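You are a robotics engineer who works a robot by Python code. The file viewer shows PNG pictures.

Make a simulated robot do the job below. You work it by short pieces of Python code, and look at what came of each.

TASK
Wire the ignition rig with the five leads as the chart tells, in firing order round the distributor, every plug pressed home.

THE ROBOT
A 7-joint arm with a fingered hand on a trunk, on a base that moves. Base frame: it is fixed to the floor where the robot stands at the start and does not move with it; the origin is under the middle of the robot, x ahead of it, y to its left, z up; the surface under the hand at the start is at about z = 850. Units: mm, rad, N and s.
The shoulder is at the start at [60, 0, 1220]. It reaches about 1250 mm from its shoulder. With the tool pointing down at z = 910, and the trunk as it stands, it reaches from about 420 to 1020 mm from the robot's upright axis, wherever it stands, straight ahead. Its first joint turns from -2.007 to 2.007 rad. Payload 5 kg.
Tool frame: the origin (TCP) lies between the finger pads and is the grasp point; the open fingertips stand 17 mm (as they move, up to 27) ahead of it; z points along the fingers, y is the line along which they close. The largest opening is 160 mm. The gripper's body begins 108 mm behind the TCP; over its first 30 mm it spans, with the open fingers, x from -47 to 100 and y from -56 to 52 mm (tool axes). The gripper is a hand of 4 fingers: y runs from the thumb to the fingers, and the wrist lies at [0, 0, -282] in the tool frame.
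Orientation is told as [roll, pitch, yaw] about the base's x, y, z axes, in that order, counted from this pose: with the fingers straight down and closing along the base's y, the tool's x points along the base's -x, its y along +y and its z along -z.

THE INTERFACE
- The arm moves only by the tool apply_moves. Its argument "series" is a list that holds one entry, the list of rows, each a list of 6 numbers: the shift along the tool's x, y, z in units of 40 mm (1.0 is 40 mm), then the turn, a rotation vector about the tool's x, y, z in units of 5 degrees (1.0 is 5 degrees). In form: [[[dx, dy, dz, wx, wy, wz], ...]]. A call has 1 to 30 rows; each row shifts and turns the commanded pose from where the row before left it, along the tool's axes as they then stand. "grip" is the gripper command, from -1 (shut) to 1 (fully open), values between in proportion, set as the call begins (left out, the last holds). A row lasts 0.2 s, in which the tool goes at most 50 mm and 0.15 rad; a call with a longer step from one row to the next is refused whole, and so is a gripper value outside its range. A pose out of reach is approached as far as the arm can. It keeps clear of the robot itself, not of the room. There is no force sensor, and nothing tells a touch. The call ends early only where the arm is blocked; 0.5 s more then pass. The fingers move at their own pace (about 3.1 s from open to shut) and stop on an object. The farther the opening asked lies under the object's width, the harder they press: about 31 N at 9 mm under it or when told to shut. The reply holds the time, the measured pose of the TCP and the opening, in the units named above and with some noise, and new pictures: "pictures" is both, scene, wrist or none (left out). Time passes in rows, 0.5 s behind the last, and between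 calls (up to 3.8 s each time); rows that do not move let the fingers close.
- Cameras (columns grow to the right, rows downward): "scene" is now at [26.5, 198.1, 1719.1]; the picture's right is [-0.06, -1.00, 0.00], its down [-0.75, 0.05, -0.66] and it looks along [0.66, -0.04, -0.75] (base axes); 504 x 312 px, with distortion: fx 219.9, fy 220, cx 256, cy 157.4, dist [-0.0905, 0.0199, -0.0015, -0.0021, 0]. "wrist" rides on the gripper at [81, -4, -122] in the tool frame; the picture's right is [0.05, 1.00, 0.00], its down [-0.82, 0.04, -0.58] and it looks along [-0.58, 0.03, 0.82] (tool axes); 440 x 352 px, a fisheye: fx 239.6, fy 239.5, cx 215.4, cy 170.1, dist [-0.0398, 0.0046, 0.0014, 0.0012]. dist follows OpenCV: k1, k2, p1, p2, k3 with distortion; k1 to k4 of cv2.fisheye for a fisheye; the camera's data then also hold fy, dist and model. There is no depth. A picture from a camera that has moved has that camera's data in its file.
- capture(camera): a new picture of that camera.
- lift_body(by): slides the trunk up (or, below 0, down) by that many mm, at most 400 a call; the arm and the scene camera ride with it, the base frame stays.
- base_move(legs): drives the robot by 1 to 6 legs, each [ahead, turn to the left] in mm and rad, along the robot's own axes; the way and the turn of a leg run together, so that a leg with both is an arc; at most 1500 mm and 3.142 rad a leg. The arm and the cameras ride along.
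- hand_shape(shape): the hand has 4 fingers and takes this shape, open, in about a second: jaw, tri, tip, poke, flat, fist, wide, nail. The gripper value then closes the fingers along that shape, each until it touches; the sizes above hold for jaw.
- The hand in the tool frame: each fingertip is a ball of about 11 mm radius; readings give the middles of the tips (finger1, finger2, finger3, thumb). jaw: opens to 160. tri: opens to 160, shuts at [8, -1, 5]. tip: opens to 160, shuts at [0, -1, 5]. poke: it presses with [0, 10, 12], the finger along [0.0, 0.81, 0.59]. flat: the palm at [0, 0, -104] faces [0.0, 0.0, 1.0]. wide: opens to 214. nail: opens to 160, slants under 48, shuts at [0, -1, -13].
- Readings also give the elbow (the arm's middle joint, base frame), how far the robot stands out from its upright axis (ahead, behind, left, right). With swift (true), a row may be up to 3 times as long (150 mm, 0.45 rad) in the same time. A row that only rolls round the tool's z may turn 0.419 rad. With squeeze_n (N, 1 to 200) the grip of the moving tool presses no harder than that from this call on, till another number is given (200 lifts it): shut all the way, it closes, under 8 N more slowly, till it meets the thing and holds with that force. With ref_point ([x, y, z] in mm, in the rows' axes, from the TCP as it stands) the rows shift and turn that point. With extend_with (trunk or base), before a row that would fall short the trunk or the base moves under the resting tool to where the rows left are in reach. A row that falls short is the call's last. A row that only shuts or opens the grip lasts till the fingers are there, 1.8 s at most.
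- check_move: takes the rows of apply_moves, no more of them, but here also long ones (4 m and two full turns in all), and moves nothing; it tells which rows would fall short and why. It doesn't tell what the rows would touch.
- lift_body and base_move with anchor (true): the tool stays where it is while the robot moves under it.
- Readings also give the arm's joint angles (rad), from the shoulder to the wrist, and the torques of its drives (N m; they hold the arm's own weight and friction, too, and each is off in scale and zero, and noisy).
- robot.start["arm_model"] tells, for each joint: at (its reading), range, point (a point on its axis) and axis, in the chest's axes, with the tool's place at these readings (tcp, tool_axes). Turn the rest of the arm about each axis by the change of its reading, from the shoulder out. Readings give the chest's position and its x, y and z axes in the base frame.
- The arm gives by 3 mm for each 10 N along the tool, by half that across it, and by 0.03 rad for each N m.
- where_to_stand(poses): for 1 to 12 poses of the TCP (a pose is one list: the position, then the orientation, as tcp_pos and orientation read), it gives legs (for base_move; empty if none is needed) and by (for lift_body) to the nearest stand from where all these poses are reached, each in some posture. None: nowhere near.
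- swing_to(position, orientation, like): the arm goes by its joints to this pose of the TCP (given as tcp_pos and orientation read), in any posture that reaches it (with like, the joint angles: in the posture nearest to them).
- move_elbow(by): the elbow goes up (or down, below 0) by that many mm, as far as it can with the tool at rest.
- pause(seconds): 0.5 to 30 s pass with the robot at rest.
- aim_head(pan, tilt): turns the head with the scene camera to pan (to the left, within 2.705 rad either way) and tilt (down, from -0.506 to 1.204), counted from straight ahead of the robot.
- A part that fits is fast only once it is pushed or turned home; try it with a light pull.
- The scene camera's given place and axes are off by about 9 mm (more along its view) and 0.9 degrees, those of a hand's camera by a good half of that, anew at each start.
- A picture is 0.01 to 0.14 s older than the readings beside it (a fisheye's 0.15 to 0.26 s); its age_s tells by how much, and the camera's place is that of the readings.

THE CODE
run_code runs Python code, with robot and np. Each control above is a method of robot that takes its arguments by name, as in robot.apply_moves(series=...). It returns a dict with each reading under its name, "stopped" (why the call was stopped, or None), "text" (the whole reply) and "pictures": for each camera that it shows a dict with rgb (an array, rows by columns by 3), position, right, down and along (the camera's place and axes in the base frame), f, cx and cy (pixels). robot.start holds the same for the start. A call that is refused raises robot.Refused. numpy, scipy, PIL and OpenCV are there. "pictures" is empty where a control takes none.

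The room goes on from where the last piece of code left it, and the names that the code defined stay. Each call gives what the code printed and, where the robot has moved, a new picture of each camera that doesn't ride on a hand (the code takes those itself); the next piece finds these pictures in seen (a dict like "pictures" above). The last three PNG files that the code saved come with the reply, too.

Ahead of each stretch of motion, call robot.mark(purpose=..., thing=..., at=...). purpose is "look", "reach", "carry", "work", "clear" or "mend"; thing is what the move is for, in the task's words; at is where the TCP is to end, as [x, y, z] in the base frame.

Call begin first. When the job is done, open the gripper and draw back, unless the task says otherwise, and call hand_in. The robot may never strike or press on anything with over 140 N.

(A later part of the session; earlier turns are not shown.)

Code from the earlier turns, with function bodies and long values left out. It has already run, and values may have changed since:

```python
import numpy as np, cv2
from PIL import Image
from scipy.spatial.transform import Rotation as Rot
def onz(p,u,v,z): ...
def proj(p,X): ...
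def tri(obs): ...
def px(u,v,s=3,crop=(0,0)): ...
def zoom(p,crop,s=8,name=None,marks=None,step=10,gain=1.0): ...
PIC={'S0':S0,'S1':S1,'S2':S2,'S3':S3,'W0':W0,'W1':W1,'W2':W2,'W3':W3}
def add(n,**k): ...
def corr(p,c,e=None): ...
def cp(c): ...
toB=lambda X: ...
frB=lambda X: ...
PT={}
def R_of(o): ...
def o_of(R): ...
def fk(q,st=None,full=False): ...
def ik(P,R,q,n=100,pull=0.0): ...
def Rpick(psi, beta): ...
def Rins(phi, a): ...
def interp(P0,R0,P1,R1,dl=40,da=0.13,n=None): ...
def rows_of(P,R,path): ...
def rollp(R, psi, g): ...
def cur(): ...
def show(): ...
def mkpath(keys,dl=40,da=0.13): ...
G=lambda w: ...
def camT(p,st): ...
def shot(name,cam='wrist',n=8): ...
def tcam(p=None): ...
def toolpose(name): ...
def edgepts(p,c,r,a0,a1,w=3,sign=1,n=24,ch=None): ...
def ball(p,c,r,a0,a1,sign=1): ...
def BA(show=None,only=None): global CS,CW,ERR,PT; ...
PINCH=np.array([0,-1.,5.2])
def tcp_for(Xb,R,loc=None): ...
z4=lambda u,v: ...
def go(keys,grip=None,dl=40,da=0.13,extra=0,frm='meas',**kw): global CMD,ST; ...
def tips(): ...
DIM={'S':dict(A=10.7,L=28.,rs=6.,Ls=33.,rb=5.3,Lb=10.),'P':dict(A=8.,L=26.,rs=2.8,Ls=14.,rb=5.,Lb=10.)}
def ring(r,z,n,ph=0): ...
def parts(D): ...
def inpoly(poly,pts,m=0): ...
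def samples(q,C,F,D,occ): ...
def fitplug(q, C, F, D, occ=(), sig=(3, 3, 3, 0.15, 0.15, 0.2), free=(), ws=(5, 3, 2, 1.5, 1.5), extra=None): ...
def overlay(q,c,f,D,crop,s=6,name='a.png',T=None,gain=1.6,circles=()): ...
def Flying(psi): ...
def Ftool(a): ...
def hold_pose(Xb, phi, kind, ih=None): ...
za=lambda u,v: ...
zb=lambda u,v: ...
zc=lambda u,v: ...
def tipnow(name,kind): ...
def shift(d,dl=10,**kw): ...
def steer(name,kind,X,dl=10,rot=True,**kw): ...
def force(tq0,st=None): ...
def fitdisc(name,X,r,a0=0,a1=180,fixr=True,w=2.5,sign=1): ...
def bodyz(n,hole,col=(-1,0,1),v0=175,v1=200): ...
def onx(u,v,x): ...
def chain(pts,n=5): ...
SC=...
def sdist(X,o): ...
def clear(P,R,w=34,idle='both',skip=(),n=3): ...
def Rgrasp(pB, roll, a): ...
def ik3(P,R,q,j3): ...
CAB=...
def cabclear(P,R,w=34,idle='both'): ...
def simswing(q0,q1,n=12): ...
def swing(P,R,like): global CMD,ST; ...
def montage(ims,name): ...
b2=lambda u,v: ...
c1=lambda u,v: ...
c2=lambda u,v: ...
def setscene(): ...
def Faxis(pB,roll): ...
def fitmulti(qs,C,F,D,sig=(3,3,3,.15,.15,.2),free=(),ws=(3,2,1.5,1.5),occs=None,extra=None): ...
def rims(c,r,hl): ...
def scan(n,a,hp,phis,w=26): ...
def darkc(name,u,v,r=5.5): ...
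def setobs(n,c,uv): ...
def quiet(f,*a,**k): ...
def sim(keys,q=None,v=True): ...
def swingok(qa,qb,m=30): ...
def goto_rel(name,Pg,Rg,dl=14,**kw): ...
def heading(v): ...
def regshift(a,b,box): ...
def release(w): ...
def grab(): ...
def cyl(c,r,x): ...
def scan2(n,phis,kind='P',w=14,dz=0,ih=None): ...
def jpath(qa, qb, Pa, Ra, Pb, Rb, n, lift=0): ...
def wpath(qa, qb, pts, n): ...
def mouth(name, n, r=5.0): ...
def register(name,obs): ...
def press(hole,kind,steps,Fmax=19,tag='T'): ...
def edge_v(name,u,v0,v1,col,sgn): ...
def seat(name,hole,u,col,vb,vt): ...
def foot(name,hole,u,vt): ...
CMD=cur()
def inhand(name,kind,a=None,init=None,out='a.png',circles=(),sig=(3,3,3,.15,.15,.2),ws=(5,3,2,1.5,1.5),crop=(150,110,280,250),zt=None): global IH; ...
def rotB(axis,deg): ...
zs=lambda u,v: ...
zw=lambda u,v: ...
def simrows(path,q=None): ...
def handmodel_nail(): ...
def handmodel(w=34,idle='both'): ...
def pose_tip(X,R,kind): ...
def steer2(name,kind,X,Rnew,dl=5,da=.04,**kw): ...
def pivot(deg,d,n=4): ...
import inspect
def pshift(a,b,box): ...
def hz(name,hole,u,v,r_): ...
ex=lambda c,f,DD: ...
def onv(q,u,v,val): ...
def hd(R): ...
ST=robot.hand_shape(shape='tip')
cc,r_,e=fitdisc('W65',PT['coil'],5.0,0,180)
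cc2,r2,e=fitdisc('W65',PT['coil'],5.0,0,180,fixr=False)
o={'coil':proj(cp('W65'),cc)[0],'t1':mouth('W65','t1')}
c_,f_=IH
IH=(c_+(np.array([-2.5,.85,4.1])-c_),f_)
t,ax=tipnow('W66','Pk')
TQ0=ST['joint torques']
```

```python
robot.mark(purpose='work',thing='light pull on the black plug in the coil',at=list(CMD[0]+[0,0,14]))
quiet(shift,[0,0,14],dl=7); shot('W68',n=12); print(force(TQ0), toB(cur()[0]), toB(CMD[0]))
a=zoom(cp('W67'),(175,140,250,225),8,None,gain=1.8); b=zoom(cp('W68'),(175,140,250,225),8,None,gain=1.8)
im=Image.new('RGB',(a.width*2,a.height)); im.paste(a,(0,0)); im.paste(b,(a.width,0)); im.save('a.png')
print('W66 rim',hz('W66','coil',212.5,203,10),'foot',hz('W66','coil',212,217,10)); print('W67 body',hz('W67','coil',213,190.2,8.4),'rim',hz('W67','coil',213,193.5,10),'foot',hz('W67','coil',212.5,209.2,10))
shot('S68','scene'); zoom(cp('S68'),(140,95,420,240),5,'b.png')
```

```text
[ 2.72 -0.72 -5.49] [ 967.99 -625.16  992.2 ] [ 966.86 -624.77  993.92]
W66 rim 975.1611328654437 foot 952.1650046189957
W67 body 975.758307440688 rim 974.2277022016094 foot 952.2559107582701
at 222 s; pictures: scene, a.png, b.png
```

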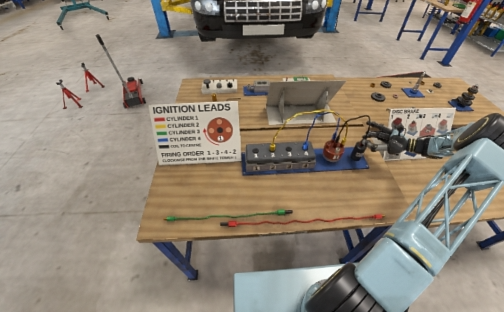

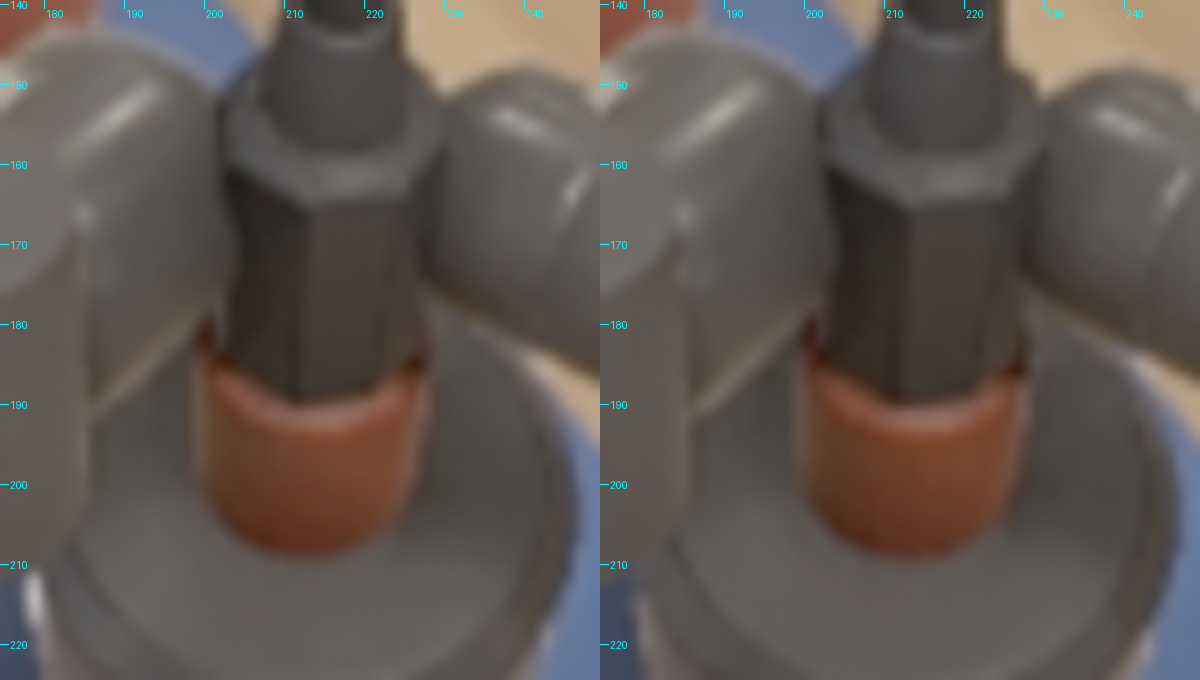

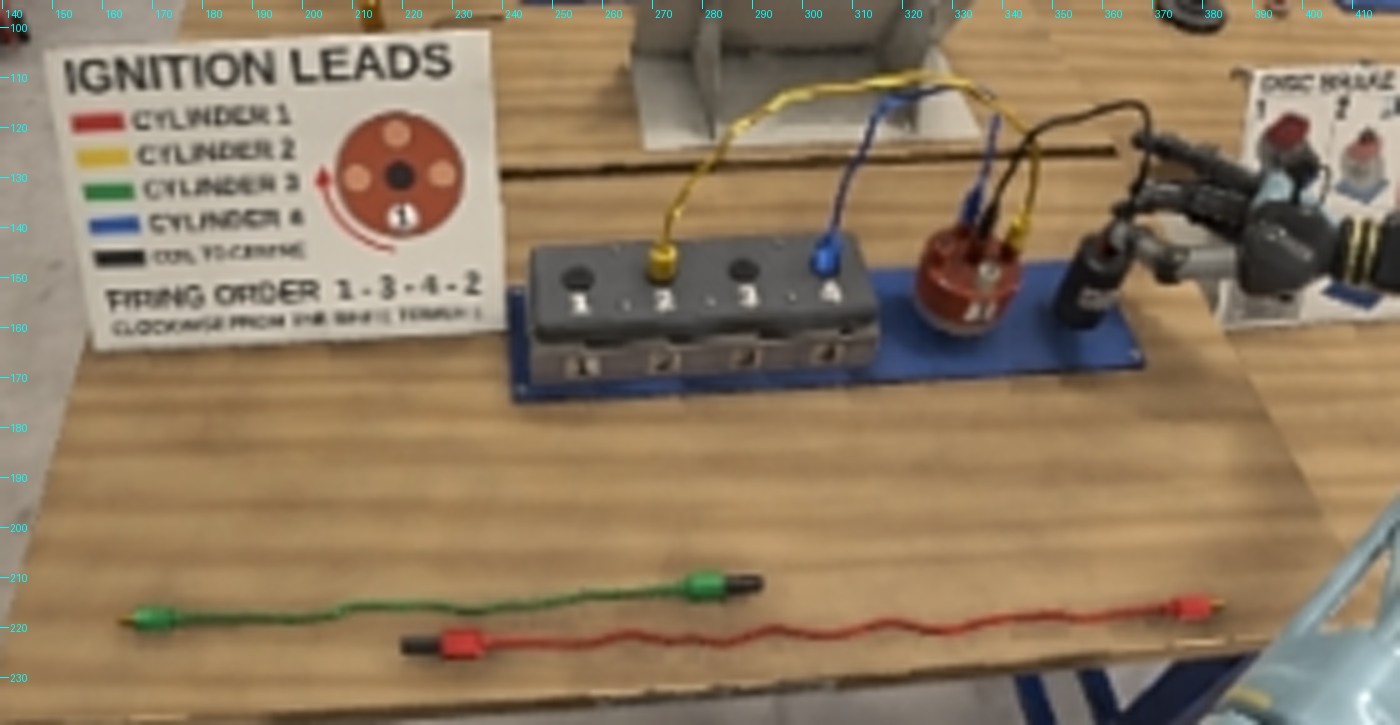

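```python
for n,p in PIC.items():
    if n[0]=='W' and 'st' in p and int(n[1:])<47:
        P_,R_=toolpose(n); x=toB(R_[:,0]); print(n,toB(P_).round(),hd(R_),'x',x.round(1),np.round(p['st']['joint angles'],2),p['st']['grip_width'])
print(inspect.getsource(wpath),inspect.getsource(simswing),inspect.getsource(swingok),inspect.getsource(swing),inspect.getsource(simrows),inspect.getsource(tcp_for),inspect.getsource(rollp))
print({k:v for k,v in SC.items() if k[0]=='p' and len(k)==2}); print({k:v[::4].round() for k,v in CAB.items()}); print(DIM)
```

```text
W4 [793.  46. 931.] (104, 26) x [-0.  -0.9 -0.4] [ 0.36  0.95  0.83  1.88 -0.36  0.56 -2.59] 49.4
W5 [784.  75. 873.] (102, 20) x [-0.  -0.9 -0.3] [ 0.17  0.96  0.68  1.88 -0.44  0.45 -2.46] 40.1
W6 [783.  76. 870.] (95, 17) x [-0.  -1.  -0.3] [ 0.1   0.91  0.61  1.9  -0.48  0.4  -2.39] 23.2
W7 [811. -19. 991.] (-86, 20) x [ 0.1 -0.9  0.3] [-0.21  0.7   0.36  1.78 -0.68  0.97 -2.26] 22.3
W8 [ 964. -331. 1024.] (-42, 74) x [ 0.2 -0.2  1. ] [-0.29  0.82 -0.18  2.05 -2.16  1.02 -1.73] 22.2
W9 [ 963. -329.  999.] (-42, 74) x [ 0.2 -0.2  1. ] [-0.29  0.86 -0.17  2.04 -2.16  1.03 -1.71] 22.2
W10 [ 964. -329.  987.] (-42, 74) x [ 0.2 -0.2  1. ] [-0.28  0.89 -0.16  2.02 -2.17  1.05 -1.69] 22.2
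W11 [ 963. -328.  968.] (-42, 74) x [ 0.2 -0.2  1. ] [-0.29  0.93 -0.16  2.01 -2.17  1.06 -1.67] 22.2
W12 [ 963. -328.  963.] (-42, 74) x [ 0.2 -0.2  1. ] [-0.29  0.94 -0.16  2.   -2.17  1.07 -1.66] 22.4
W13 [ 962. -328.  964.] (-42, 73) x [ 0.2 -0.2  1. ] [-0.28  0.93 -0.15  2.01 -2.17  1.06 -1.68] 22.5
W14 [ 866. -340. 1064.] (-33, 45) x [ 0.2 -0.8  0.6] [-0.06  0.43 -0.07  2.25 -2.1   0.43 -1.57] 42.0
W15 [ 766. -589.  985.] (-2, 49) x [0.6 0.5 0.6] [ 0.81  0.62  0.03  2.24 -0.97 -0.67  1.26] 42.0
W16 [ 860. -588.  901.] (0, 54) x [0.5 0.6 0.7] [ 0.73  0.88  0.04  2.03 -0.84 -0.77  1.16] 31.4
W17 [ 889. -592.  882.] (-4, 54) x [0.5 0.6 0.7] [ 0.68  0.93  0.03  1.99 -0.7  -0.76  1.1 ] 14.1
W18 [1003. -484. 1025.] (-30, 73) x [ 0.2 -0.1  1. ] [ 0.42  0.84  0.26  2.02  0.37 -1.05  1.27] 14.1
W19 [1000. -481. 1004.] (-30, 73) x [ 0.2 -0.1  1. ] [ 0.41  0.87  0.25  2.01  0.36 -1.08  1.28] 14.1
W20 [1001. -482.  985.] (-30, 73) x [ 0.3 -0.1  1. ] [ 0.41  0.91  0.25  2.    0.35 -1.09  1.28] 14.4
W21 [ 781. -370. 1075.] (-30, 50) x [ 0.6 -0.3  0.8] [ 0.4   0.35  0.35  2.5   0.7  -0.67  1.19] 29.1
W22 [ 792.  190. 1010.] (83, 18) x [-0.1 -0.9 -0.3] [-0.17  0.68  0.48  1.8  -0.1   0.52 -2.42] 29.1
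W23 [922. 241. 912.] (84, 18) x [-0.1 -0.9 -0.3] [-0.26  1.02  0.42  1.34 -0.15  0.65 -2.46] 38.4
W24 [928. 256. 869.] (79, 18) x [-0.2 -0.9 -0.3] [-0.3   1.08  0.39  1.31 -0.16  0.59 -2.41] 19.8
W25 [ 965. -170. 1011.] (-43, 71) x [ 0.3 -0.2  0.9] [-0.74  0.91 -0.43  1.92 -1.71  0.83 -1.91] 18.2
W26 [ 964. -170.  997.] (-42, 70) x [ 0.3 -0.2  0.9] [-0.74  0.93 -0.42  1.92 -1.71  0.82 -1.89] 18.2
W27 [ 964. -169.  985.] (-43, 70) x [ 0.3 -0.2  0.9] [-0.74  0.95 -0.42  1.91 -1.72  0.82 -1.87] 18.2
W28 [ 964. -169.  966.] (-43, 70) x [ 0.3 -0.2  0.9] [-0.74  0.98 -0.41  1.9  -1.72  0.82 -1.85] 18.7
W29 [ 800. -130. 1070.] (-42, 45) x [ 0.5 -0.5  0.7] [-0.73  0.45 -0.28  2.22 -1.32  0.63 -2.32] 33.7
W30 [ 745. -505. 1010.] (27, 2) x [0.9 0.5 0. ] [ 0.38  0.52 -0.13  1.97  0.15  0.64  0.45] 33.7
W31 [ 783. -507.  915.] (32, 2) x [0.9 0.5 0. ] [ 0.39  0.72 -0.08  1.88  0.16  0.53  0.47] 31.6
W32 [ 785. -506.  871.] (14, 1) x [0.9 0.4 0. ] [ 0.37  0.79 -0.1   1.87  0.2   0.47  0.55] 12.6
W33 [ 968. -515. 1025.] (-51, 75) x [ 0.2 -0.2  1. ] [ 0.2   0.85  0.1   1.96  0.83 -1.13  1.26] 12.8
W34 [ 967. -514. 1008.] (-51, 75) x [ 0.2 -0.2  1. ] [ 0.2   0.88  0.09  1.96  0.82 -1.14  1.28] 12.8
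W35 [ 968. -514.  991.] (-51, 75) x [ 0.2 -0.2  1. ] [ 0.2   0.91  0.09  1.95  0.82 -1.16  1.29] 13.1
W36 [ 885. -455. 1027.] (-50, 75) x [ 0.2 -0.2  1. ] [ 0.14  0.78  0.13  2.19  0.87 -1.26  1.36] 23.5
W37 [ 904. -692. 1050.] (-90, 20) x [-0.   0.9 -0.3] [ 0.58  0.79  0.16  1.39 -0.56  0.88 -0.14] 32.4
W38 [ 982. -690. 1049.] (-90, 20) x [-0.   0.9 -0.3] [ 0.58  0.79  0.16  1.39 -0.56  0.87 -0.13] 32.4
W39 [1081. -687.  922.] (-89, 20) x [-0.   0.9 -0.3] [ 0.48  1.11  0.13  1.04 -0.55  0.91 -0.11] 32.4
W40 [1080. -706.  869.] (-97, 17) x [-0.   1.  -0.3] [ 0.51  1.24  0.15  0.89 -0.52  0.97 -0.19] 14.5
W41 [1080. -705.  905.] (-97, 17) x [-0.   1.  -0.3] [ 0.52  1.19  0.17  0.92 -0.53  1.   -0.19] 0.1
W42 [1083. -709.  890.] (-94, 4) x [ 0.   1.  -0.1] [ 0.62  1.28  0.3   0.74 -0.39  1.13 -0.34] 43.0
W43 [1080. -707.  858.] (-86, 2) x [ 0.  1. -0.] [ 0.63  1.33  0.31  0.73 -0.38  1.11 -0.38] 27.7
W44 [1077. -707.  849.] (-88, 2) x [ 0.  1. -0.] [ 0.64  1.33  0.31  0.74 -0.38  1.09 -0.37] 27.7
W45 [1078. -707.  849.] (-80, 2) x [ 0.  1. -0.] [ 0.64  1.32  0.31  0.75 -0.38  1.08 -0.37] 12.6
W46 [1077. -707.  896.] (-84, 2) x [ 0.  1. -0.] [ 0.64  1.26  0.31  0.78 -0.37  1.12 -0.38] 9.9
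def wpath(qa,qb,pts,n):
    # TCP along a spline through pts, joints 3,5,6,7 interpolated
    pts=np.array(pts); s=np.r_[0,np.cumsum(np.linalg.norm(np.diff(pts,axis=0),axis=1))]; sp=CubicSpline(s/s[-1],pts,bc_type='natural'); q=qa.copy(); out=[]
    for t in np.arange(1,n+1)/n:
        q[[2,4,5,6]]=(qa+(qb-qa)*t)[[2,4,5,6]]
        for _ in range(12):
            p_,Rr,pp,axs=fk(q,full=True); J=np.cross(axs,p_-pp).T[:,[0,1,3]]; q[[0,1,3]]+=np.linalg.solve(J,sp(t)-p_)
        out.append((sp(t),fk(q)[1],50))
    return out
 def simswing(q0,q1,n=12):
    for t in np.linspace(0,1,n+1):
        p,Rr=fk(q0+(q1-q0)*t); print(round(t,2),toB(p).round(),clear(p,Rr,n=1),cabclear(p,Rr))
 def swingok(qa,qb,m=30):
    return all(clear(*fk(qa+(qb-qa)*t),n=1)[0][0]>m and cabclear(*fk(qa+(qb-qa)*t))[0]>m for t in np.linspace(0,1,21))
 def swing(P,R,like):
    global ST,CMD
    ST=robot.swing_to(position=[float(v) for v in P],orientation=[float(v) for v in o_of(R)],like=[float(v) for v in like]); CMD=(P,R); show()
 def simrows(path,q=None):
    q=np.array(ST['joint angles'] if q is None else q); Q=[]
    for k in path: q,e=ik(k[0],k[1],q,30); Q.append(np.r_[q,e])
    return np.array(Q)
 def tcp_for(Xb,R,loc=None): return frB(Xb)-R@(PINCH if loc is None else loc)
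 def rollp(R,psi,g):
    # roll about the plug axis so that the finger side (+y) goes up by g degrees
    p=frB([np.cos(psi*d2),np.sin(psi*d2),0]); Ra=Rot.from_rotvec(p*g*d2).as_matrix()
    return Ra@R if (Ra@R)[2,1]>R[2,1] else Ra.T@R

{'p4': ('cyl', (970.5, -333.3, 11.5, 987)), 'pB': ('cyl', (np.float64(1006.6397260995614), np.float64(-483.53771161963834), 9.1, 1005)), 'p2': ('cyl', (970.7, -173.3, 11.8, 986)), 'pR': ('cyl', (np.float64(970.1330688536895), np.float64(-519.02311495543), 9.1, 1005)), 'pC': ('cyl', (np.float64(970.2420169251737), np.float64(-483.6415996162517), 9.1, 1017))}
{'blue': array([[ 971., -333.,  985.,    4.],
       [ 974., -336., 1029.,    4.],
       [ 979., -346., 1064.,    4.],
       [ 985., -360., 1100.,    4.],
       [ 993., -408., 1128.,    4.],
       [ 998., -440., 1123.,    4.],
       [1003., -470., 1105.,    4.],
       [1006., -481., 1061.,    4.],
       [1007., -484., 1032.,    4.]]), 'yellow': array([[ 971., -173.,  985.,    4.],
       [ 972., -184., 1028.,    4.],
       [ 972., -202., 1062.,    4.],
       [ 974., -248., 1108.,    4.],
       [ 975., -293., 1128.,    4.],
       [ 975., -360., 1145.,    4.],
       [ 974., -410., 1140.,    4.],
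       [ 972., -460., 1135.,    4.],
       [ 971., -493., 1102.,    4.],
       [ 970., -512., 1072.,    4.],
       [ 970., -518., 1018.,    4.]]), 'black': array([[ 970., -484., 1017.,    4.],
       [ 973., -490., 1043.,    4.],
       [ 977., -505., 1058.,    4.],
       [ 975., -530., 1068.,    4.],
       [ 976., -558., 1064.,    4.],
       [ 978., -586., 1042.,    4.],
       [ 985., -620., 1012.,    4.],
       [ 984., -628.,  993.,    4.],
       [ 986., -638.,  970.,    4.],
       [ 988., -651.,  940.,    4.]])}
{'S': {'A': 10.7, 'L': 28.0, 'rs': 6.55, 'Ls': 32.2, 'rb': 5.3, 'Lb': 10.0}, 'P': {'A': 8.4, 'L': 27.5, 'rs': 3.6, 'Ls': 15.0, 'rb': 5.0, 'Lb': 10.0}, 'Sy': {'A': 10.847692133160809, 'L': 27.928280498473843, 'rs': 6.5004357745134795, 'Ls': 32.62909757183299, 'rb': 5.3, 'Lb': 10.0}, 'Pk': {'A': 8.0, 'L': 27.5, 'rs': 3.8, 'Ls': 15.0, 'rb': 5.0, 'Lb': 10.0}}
at 222 s; pictures: none, as the robot has not moved
```

```python
SC['pK']=('cyl',(970.3,-622.5,9.1,1012))
KB=np.array([(970.3,-483.6,1017),(968,-488,1060),(965,-510,1095),(968,-555,1110),(975,-600,1095),(974,-620,1060),(970.3,-622.5,1012)],float)
KB=np.concatenate([np.linspace(KB[i],KB[i+1],4,endpoint=False) for i in range(len(KB)-1)]); CAB['black']=np.c_[KB,np.full(len(KB),3.5)]
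s=cp('S68'); Xg=frB([684.4,-182.5,861]); print(proj(s,Xg))
zoom(s,(260,200,305,222),28,'a.png',step=2,marks=proj(s,np.array([Xg,Xg+frB([0,-46,0]),Xg+frB([0,14,0]),Xg+frB([0,-14,0])])))
scan('h3',72,30,[-35,-28,-22,-16,-10,0,10,20],w=22)
for phi in (-28,-22,-16,-10,0):
    R_=Rins(phi,72); print(phi,cabclear(PT['h3']+[0,0,22]-R_@PINCH,R_,22),cabclear(PT['h3']+[0,0,60]-R_@PINCH,R_,22))
Rp=Rpick(-90,17); Pp=tcp_for([684.4,-179.5,863.5],Rp)
for q0 in ([0,.7,.1,2.1,-.5,.6,-1],[0,.7,.1,2.1,2.6,-.6,2.1]):
    for j3 in (-.4,0,.4):
        qq,e=ik3(Pp,Rp,q0,j3); print(j3,qq,round(e,4))
R_=Rins(-20,72)
for q0 in ([0,.9,0,2,-2.2,1,-1.8],[0,.9,0,2,.5,-1,1.2]):
    for j3 in (-.4,0,.4):
        qq,e=ik3(PT['h3']+[0,0,40]-R_@PINCH,R_,q0,j3); print('ins',j3,qq,round(e,4))
```

```text
[[280.66 211.67]]
h3 72 30 -35 [(-11.4, 'th', 'p2'), (-1.3, 'f3', 'block')]
h3 72 30 -28 [(-8.2, 'f3', 'block'), (-6.2, 'th', 'p2')]
h3 72 30 -22 [(-8.2, 'f3', 'block'), (0.3, 'th', 'p2')]
h3 72 30 -16 [(-8.2, 'f3', 'block'), (7.3, 'th', 'p2')]
h3 72 30 -10 [(-8.2, 'f3', 'block'), (7.9, 'f1', 'p4')]
h3 72 30 0 [(-8.2, 'f3', 'block'), (-1.6, 'f3', 'p4')]
h3 72 30 10 [(-8.2, 'f3', 'block'), (-6.7, 'f3', 'p4')]
h3 72 30 20 [(-9.1, 'f3', 'p4'), (-8.2, 'f3', 'block')]
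-28 (0.5, 'th', 'yellow') (-2.1, 'th', 'yellow')
-22 (7.5, 'th', 'yellow') (5.1, 'th', 'yellow')
-16 (11.0, 'f1', 'blue') (11.2, 'th', 'yellow')
-10 (5.3, 'f1', 'blue') (5.3, 'f1', 'blue')
0 (-1.6, 'f1', 'blue') (-3.3, 'f1', 'blue')
-0.4 [-0.69  0.69 -0.4   2.39 -0.13  0.2   0.49] 0.0
0 [-0.33  0.65  0.    2.39 -0.98  0.34  1.29] 0.0
0.4 [ 0.04  0.7   0.4   2.39 -1.27  0.57  1.53] 0.0
-0.4 [-0.69  0.69 -0.4   2.39  3.01 -0.2   3.63] 0.0
0 [-0.33  0.65  0.    2.39  2.16 -0.34  4.43] 0.0
0.4 [ 0.04  0.7   0.4   2.39  1.87 -0.56  4.67] 0.0
ins -0.4 [-0.54  0.86 -0.4   2.33 -2.64  1.11 -1.29] 0.0
ins 0 [-0.16  0.81  0.    2.33 -2.63  1.25 -1.57] 0.0
ins 0.4 [ 0.21  0.86  0.4   2.33 -2.67  1.4  -1.85] 0.0
ins -0.4 [-0.54  0.86 -0.4   2.33  0.51 -1.11  1.85] 0.0
ins 0 [-0.16  0.81  0.    2.33  0.51 -1.25  1.57] 0.0
ins 0.4 [ 0.21  0.86  0.4   2.33  0.47 -1.4   1.29] 0.0001
at 222 s; pictures: a.png
```

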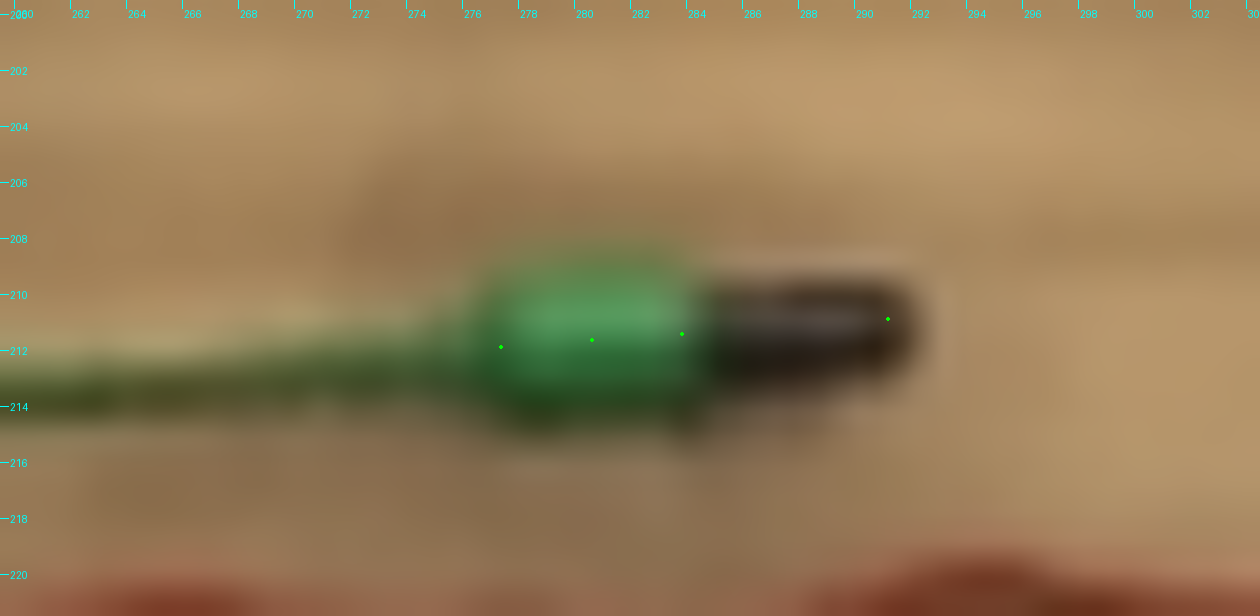

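```python
for n,p in PIC.items():
    if n[0]=='W' and 'st' in p and n[1:] in '4 5 6 7 16 17 23 24 25 31 32 33 36 39 40 41 42 43 44 45 46 47 48 49'.split(): print(n,p['st']['grip_width'],p['st']['fingertips'])
print(SC['block'])
zoom(cp('W25'),(0,0,440,352),2.2,'a.png',gain=1.3); zoom(cp('W28'),(0,0,440,352),2.2,'b.png',gain=1.3)
```

```text
W4 49.4 [[29.7, 125.3, -15.0], [-0.4, 35.2, 6.0], [-29.7, 124.7, -15.8], [-0.4, -37.4, 4.3]]
W5 40.1 [[29.4, 124.0, -15.0], [-0.2, 29.3, 5.8], [-29.8, 124.5, -15.0], [0.9, -32.0, 4.6]]
W6 23.2 [[30.3, 109.7, -3.3], [0.3, 15.3, 4.5], [-30.1, 108.3, -2.5], [-0.2, -21.7, 3.2]]
W7 22.3 [[30.1, 96.8, 3.9], [-0.2, 17.5, 5.0], [-30.5, 98.9, 2.9], [-0.2, -21.7, 3.2]]
W16 31.4 [[29.9, 125.6, -15.1], [0.7, 26.5, 7.1], [-30.4, 115.9, -7.7], [-0.4, -29.1, 4.4]]
W17 14.1 [[30.4, 111.4, -3.5], [-0.1, 13.9, 5.1], [-28.8, 113.3, -6.0], [-0.4, -19.1, 3.2]]
W23 38.4 [[29.7, 122.1, -12.1], [0.1, 29.8, 6.1], [-30.0, 124.2, -14.8], [0.3, -32.6, 4.2]]
W24 19.8 [[29.5, 113.3, -6.9], [0.0, 16.9, 4.8], [-30.6, 112.4, -4.4], [0.0, -21.0, 3.4]]
W25 18.2 [[29.5, 94.7, 5.1], [-0.5, 17.7, 5.7], [-29.7, 96.0, 4.3], [0.0, -21.0, 3.4]]
W31 31.6 [[30.8, 124.1, -13.4], [0.0, 26.0, 7.0], [-29.9, 124.6, -14.7], [-0.1, -29.4, 3.5]]
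W32 12.6 [[30.4, 118.9, -9.9], [0.1, 15.8, 5.4], [-29.8, 121.4, -11.8], [0.2, -16.6, 4.6]]
W33 12.8 [[30.1, 93.8, 3.9], [0.1, 15.8, 5.4], [-29.7, 94.6, 4.6], [-0.6, -17.3, 3.3]]
W36 23.5 [[29.7, 123.8, -14.8], [-0.5, 21.3, 6.5], [-30.3, 124.3, -15.2], [-0.4, -24.3, 3.7]]
W39 32.4 [[29.7, 123.8, -14.8], [0.0, 26.9, 6.3], [-30.3, 124.3, -15.2], [0.4, -28.6, 3.9]]
W40 14.5 [[29.6, 114.3, -7.5], [0.2, 13.5, 3.7], [-29.7, 113.1, -5.0], [1.0, -15.8, 2.6]]
W41 0.1 [[29.9, 124.8, -14.2], [-1.2, 9.4, 7.4], [-29.6, 123.2, -13.1], [0.5, -11.0, 4.0]]
W42 43.0 [[30.9, 125.5, -15.0], [-0.1, 24.9, -12.0], [-29.9, 122.0, -12.7], [0.5, -37.2, -10.7]]
W43 27.7 [[30.9, 125.5, -15.0], [0.1, 23.4, -11.8], [-29.7, 121.8, -12.4], [0.1, -26.9, -14.2]]
W44 27.7 [[30.9, 125.5, -15.0], [0.1, 23.4, -11.8], [-29.7, 121.8, -12.4], [0.1, -26.9, -14.2]]
W45 12.6 [[29.5, 118.7, -10.1], [0.4, 15.0, -11.5], [-29.4, 116.9, -7.7], [-0.3, -21.8, -13.2]]
W46 9.9 [[30.4, 95.0, 3.4], [-0.2, 13.4, -12.1], [-30.2, 94.5, 3.3], [0.3, -19.1, -15.2]]
W47 9.9 [[30.4, 95.0, 3.4], [-0.2, 13.4, -12.1], [-30.2, 94.5, 3.3], [-0.4, -18.0, -14.6]]
W48 9.9 [[30.4, 95.0, 3.4], [0.0, 14.2, -14.1], [-29.6, 93.9, 4.8], [-0.3, -18.9, -13.9]]
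W49 9.6 [[30.4, 95.0, 3.4], [0.0, 14.2, -14.1], [-29.6, 93.9, 4.8], [-0.3, -18.9, -13.9]]
('box', (915, 1026, -380, -48, 850, 944))
at 222 s; pictures: a.png, b.png
```

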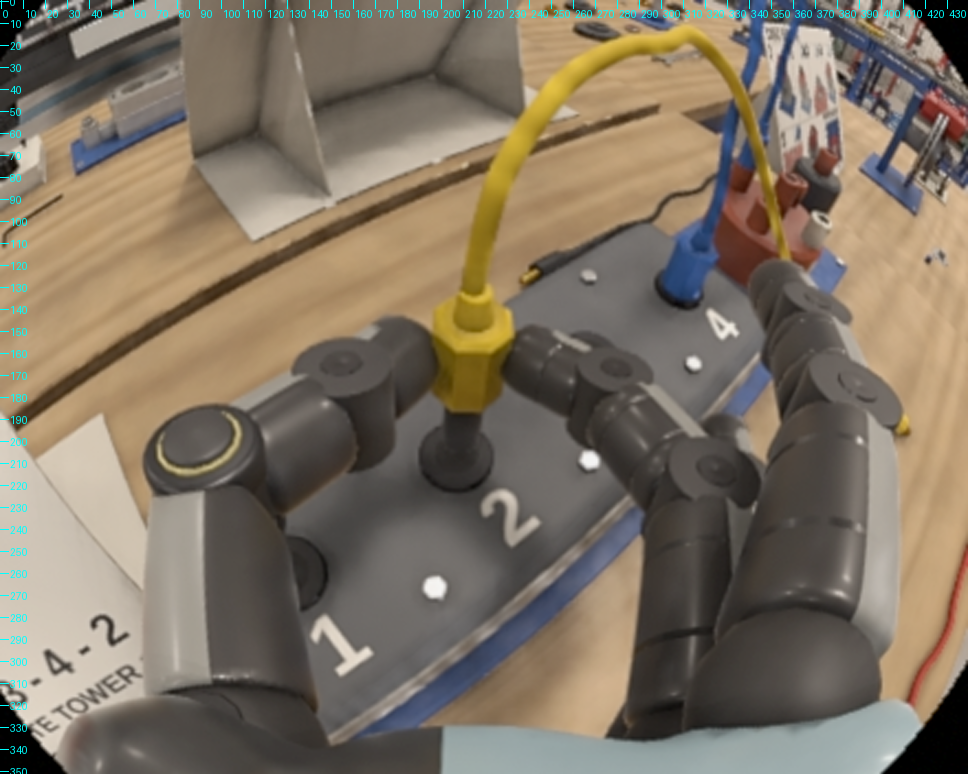

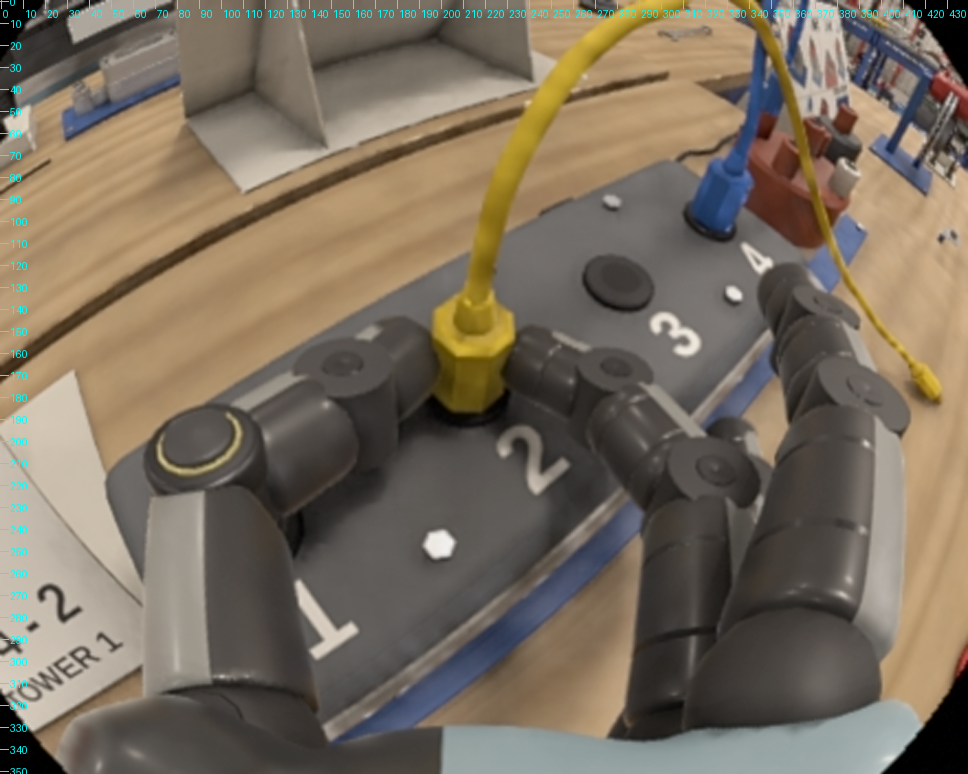

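```python
print('red cable near green plug',[toB(onz(s,u_,v_,854)).round() for u_,v_ in [(272,222.5),(280,222.7),(288,222.3)]])
Rp=Rpick(-90,18); Pp=tcp_for([684.4,-175.5,863.5],Rp); Ppre=Pp-Rp[:,2]*60
P,R=CMD; k1=(P-R[:,2]*40+[0,0,10],R,20)
qa=sim([k1]); qb,e=ik3(Ppre,Rp,[0,.7,.4,2.3,-1.2,.5,1.5],.35); print(qb,e)
path=wpath(qa,qb,[k1[0],frB([860,-615,1030]),frB([750,-420,1030]),frB([692,-230,985]),Ppre],17)
Q=simrows(path,qa)
pr=k1
for k,qq in zip(path,Q):
    print(toB(k[0]).round(),hd(k[1]),round(np.linalg.norm(k[0]-pr[0])),round(np.linalg.norm(Rot.from_matrix(pr[1].T@k[1]).as_rotvec()),2),qq.round(2),clear(k[0],k[1],n=1),cabclear(k[0],k[1])[0]); pr=k
```

```text
red cable near green plug [array([ 641., -141.,  854.]), array([ 638., -174.,  854.]), array([ 637., -208.,  854.])]
[ 945. -656. 1016.] [ 1.03  1.13  0.23  1.25 -2.16 -1.44  2.36] 0.0 elbow [ 531. -631. 1393.]
[-0.07  0.55  0.35  2.39 -0.97  0.58  1.3 ] 5.628375597545786e-08
[ 911. -643. 1022.] (49, 72) 37 0.12 [ 1.09  1.03  0.24  1.48 -2.09 -1.32  2.3   0.  ] [(30.7, 'f2tip', 'pK')] 36.9
[ 878. -627. 1027.] (43, 70) 36 0.12 [ 1.13  0.93  0.24  1.67 -2.01 -1.21  2.23  0.  ] [(55.1, 'f2tip', 'pK')] 57.5
[ 850. -607. 1031.] (38, 66) 35 0.11 [ 1.15  0.82  0.24  1.85 -1.94 -1.09  2.17  0.  ] [(65.1, 'f1', 'pK')] 61.6
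[ 826. -582. 1034.] (33, 61) 35 0.11 [ 1.15  0.73  0.23  2.   -1.87 -0.98  2.11  0.  ] [(75.5, 'f1', 'pK')] 72.2
[ 806. -552. 1035.] (30, 56) 36 0.11 [ 1.14  0.63  0.24  2.13 -1.8  -0.86  2.04  0.  ] [(90.4, 'f1', 'pK')] 87.5
[ 788. -520. 1035.] (27, 50) 37 0.11 [ 1.1   0.54  0.25  2.24 -1.73 -0.74  1.98  0.  ] [(109.9, 'f1', 'pK')] 103.7
[ 774. -485. 1034.] (24, 44) 38 0.12 [ 1.05  0.46  0.26  2.34 -1.67 -0.61  1.92  0.  ] [(124.6, 'f1', 'pR')] 113.4
[ 760. -448. 1032.] (21, 39) 39 0.13 [ 0.99  0.39  0.29  2.42 -1.6  -0.49  1.86  0.  ] [(125.0, 'f1', 't1T')] 115.0
[ 747. -412. 1029.] (18, 33) 39 0.14 [ 0.92  0.32  0.32  2.49 -1.53 -0.36  1.8   0.  ] [(128.4, 'f1', 't1T')] 119.1
[ 734. -376. 1026.] (13, 28) 38 0.14 [ 0.83  0.27  0.36  2.54 -1.46 -0.23  1.73  0.  ] [(142.9, 'f1', 'pC')] 134.4
[ 722. -340. 1022.] (8, 24) 38 0.15 [ 0.73  0.24  0.39  2.57 -1.36 -0.11  1.64  0.03] [(140.5, 'f1', 'block')] 146.2
[ 711. -306. 1015.] (0, 20) 37 0.15 [ 0.54  0.22  0.34  2.57 -1.28 -0.01  1.57  0.08] [(138.2, 'f1', 'block')] 141.6
[ 701. -273. 1005.] (-10, 17) 36 0.15 [ 0.4   0.23  0.35  2.57 -1.26  0.11  1.56  0.08] [(129.7, 'thtip', 'table')] 149.1
[ 694. -241.  991.] (-26, 14) 35 0.15 [ 0.34  0.29  0.43  2.57 -1.23  0.25  1.53  0.03] [(116.9, 'thtip', 'table')] 150.1
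[ 689. -211.  973.] (-49, 13) 35 0.15 [ 0.26  0.37  0.48  2.53 -1.18  0.4   1.49  0.  ] [(100.1, 'thtip', 'table')] 144.4
[ 687. -183.  950.] (-73, 14) 36 0.14 [ 0.18  0.48  0.52  2.47 -1.13  0.54  1.44  0.  ] [(80.0, 'thtip', 'table')] 145.9
[ 685. -155.  926.] (-90, 18) 37 0.14 [ 0.1   0.59  0.55  2.39 -1.08  0.68  1.39  0.  ] [(50.9, 'f1', 'table')] 150.9
at 222 s; pictures: none, as the robot has not moved
```

```python
qb,e=ik3(Ppre,Rp,qb,.25)
path=wpath(qa,qb,[k1[0],frB([865,-615,1025]),frB([785,-440,1010]),frB([722,-255,968]),Ppre],18)
Q=simrows(path,qa)
pr=k1
for k,qq in zip(path,Q):
    print(toB(k[0]).round(),hd(k[1]),round(np.linalg.norm(k[0]-pr[0])),round(np.linalg.norm(Rot.from_matrix(pr[1].T@k[1]).as_rotvec()),3),qq.round(2),clear(k[0],k[1],n=1),cabclear(k[0],k[1])[0]); pr=k
```

```text
[ 913. -643. 1020.] (49, 72) 34 0.113 [ 1.09  1.04  0.24  1.46 -2.09 -1.33  2.3   0.  ] [(28.8, 'f2tip', 'pK')] 35.5
[ 884. -628. 1023.] (44, 70) 33 0.109 [ 1.12  0.94  0.24  1.65 -2.02 -1.22  2.24  0.  ] [(49.4, 'f2tip', 'pK')] 55.5
[ 858. -609. 1025.] (39, 67) 32 0.103 [ 1.14  0.85  0.24  1.81 -1.95 -1.11  2.18  0.  ] [(57.5, 'f1', 'pK')] 56.0
[ 838. -585. 1025.] (35, 63) 32 0.098 [ 1.15  0.77  0.24  1.95 -1.88 -1.    2.11  0.  ] [(61.1, 'f1', 'pK')] 60.1
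[ 822. -556. 1024.] (31, 58) 33 0.097 [ 1.13  0.69  0.24  2.08 -1.81 -0.89  2.05  0.  ] [(69.1, 'f1', 'pK')] 68.9
[ 810. -525. 1021.] (29, 53) 34 0.1 [ 1.1   0.62  0.25  2.18 -1.75 -0.77  1.99  0.  ] [(83.0, 'f1', 'pK')] 80.2
[ 799. -492. 1017.] (27, 47) 35 0.106 [ 1.05  0.55  0.27  2.27 -1.68 -0.65  1.93  0.  ] [(95.5, 'f1', 'pK')] 91.6
[ 790. -458. 1013.] (25, 42) 35 0.113 [ 0.99  0.49  0.29  2.34 -1.61 -0.54  1.87  0.  ] [(93.2, 'f1', 't1T')] 91.8
[ 781. -425. 1008.] (23, 37) 35 0.119 [ 0.93  0.44  0.31  2.4  -1.54 -0.42  1.8   0.  ] [(87.6, 'f1', 't1T')] 89.3
[ 771. -392. 1002.] (21, 32) 34 0.124 [ 0.85  0.4   0.34  2.45 -1.46 -0.3   1.73  0.  ] [(95.2, 'f1', 't1T')] 94.0
[ 760. -361.  997.] (17, 27) 33 0.128 [ 0.76  0.37  0.36  2.48 -1.37 -0.19  1.64  0.  ] [(98.9, 'f1', 'block')] 112.4
[ 750. -331.  990.] (12, 22) 33 0.132 [ 0.62  0.35  0.33  2.51 -1.25 -0.09  1.54  0.  ] [(94.2, 'f1', 'block')] 111.3
[ 739. -301.  982.] (5, 18) 33 0.136 [ 0.43  0.34  0.25  2.52 -1.17 -0.01  1.47  0.  ] [(91.8, 'f1', 'block')] 107.4
[ 728. -271.  974.] (-7, 14) 33 0.14 [ 0.28  0.35  0.22  2.52 -1.15  0.09  1.46  0.  ] [(89.9, 'f1', 'block')] 118.6
[ 717. -242.  963.] (-28, 12) 33 0.143 [ 0.21  0.38  0.27  2.5  -1.13  0.22  1.45  0.  ] [(82.8, 'f1', 'block')] 133.4
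[ 707. -213.  951.] (-54, 11) 33 0.145 [ 0.14  0.43  0.33  2.48 -1.1   0.35  1.42  0.  ] [(79.5, 'f1', 'block')] 128.1
[ 696. -184.  939.] (-77, 14) 33 0.146 [ 0.07  0.49  0.39  2.44 -1.06  0.49  1.38  0.  ] [(69.0, 'thtip', 'table')] 137.9
[ 685. -155.  926.] (-90, 18) 33 0.143 [-0.01  0.56  0.43  2.39 -1.02  0.62  1.34  0.  ] [(50.9, 'f1', 'table')] 150.9
at 222 s; pictures: none, as the robot has not moved
```

```python
robot.mark(purpose='clear',thing='black lead plug in the coil',at=list(k1[0]))
release(31)
go([k1],frm='cmd'); shot('W69')
robot.mark(purpose='reach',thing='spark plug end of the green lead',at=list(Pp))
go(path,frm='cmd',da=0.149); shot('W70'); shot('S70','scene')
CG=frB([684.4,-182.5,861]); FG=Flying(-90)
overlay(cp('W70'),CG,FG,DIM['S'],(110,70,310,250),5,'a.png'); zoom(cp('W69'),(80,0,360,260),3.5,'b.png',gain=1.4)
```

```text
t 224.0 stop None tcpB [ 966.52 -625.26  996.3 ] grip 31.1 q [0.997, 1.155, 0.246, 1.264, -2.143, -1.389, 2.346] tips [[29.9, 124.3, -14.1], [-0.7, 26.7, 7.1], [-29.8, 124.1, -13.8], [-0.4, -27.5, 4.3]] tq [0.26, -42.7, 4.45, -12.46, 1.29, -1.21, -0.26]
   off aim [-0.34 -0.49  2.38] [ 0.34  0.03 -0.02]
t 225.2 stop None tcpB [ 944.81 -657.16 1017.5 ] grip 31.1 q [1.037, 1.14, 0.241, 1.237, -2.171, -1.442, 2.372] tips [[30.4, 124.0, -15.5], [-0.7, 26.7, 7.1], [-29.5, 124.7, -15.4], [-0.4, -27.5, 4.3]] tq [0.12, -42.04, 5.18, -13.25, 1.24, -1.13, -0.12]
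   off aim [-0.1  -1.08  1.82] [ 0.29 -0.03  0.03]
t 229.8 stop None tcpB [ 684.66 -156.11  925.7 ] grip 31.5 q [0.122, 0.599, 0.569, 2.388, -1.091, 0.691, 1.398] tips [[30.4, 124.0, -15.5], [-0.7, 26.7, 7.1], [-29.5, 124.7, -15.4], [-0.4, -27.5, 4.3]] tq [0.46, -25.52, 4.08, -5.96, -0.33, 0.86, -0.07]
   off aim [-0.74 -0.76  0.19] [-0.05 -0.05  0.01]
at 230 s; pictures: scene, a.png, b.png
```

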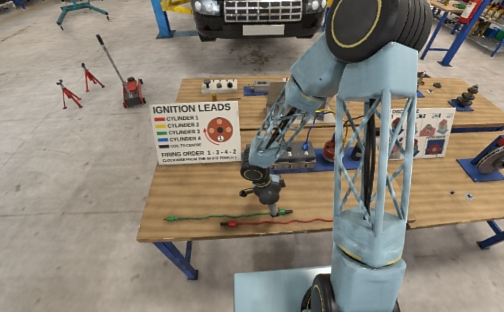

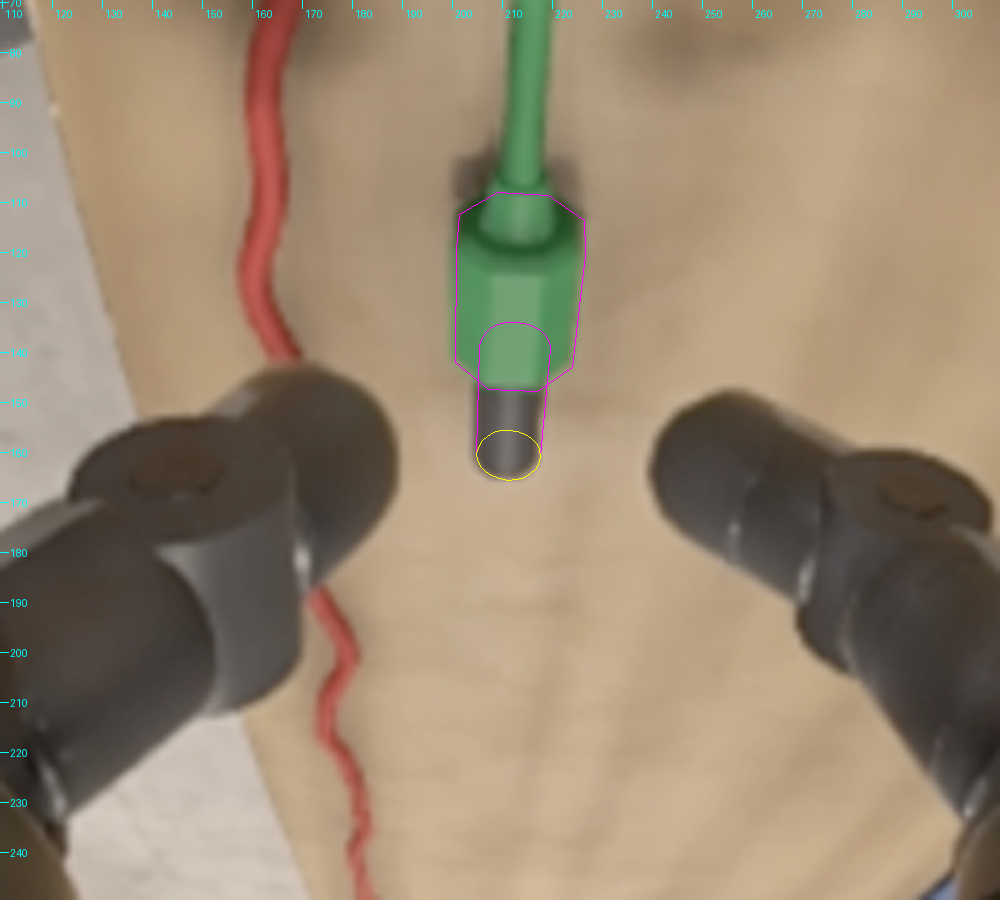

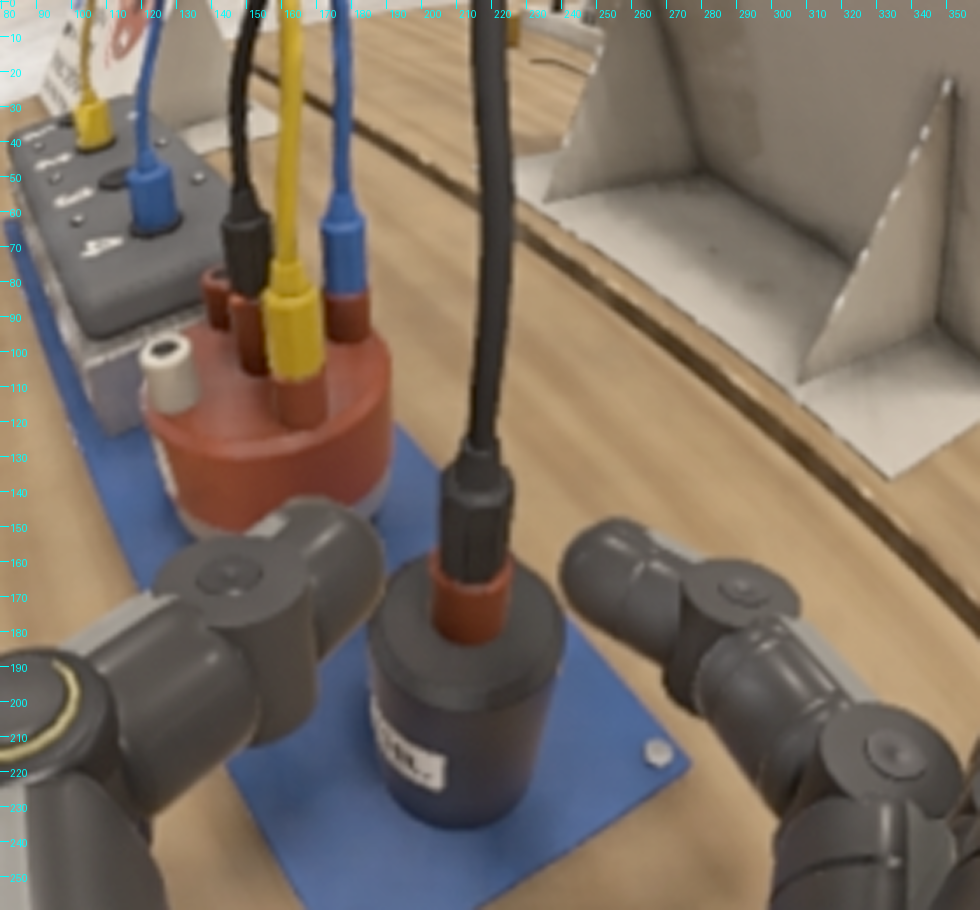

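```python
DS=DIM['S']
ex=lambda c,f,DD:np.array([(c[2]-861.2)/.7,f[2,2]/.02])
c,f,DD,T,e=fitmulti([cp('W70')],CG,FG,DS,extra=ex,free=('A','L','Ls')); print(toB(c),toB(f[:,2]),toB(f[:,0]),e,DD); CG,FG=c,f
psi=np.degrees(np.arctan2(*toB(f[:,2])[1::-1])); print(psi)
Rp=rollp(Rpick(psi,18),psi,1.5); X=toB(c-f[:,2]*6.5); X[2]=864.2; Pp=tcp_for(X,Rp); print(clear(Pp,Rp,31,n=4))
goto_rel('W70',Pp,Rp,dl=16); shot('W71')
overlay(cp('W71'),CG,FG,DS,(150,110,280,240),7,'a.png')
P,R=toolpose('W71'); print(R.T@(CG-P))
```

```text
[ 683.74 -181.33  861.16] [-0.   -1.   -0.01] [-0.   -0.01  1.  ] 0.10008846585055159 {'A': 10.69970162516223, 'L': 28.24570392182358, 'rs': 6.55, 'Ls': 32.99902048625783, 'rb': 5.3, 'Lb': 10.0}
-90.1035407746707
[(-2.9, 'f1', 'table'), (1.1, 'thtip', 'table'), (3.6, 'f2tip', 'table'), (6.0, 'th', 'table')]
t 231.1 stop None tcpB [ 684.3 -174.7  871. ] grip 31.7 q [0.047, 0.698, 0.435, 2.402, -1.314, 0.602, 1.595] tips [[30.4, 124.0, -15.5], [-0.7, 26.7, 7.1], [-29.5, 124.7, -15.4], [-0.4, -27.5, 4.3]] tq [-0.3, -26.36, 2.63, -3.59, -0.18, 0.77, -0.09]
   off aim [-0.34 -1.41  1.94] [ 0.13 -0.22 -0.05]
[-4.41 -0.9  11.21]
at 231 s; pictures: scene, a.png
```

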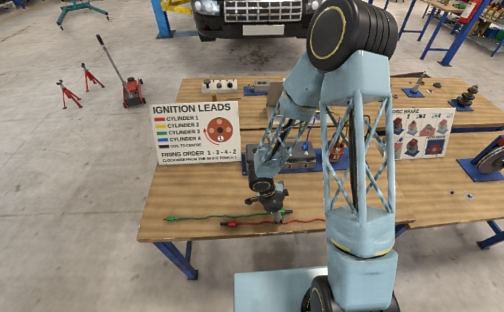

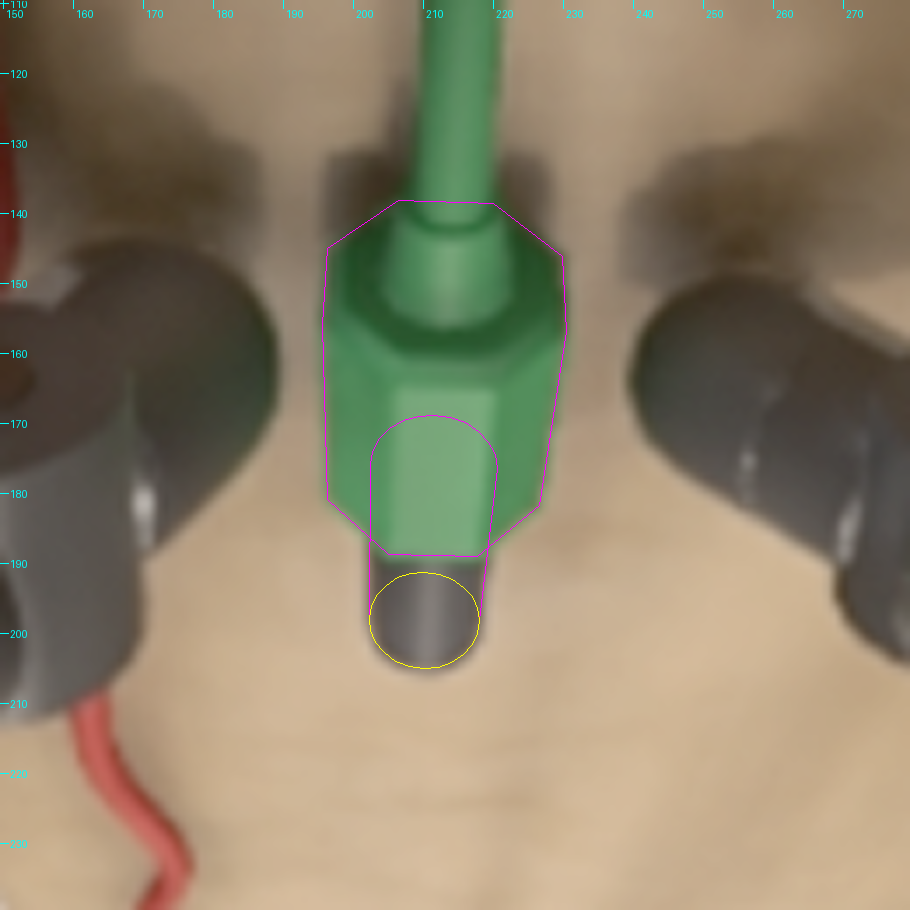

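```python
quiet(shift,frB([0,0.6,-2.3]),dl=5); print(toB(cur()[0])); grab(); shot('W72')
P,R=toolpose('W72')
inhand('W72','S',init=(R.T@(CG-P),R.T@FG),sig=(1.5,1.5,1.5,.1,.1,.2),ws=(3,2,1.5,1.5))
```

```text
[ 683.72 -174.77  870.5 ]
t 232.9 stop None tcpB [ 682.58 -173.16  870.9 ] grip 18.4 q [0.047, 0.702, 0.436, 2.4, -1.307, 0.604, 1.588] tips [[30.1, 112.7, -6.2], [-0.2, 15.8, 5.7], [-29.9, 113.2, -6.1], [-0.5, -23.7, 2.6]] tq [-0.53, -25.57, 2.66, -5.31, -0.66, 0.01, 0.06]
   off aim [-2.06 -0.46  4.14] [ 0.38 -0.16 -0.16]
in hand: centre [-5.13 -2.6  10.49] a 71.8 side -1.2 pinch in plug [ 3.49 -1.31 -6.56] tip [-49.01  -3.57  24.91] res 0.12 | tipB [ 680.06 -227.43  862.  ] axisB [-0.02 -1.   -0.  ]
at 233 s; pictures: scene, a.png
```

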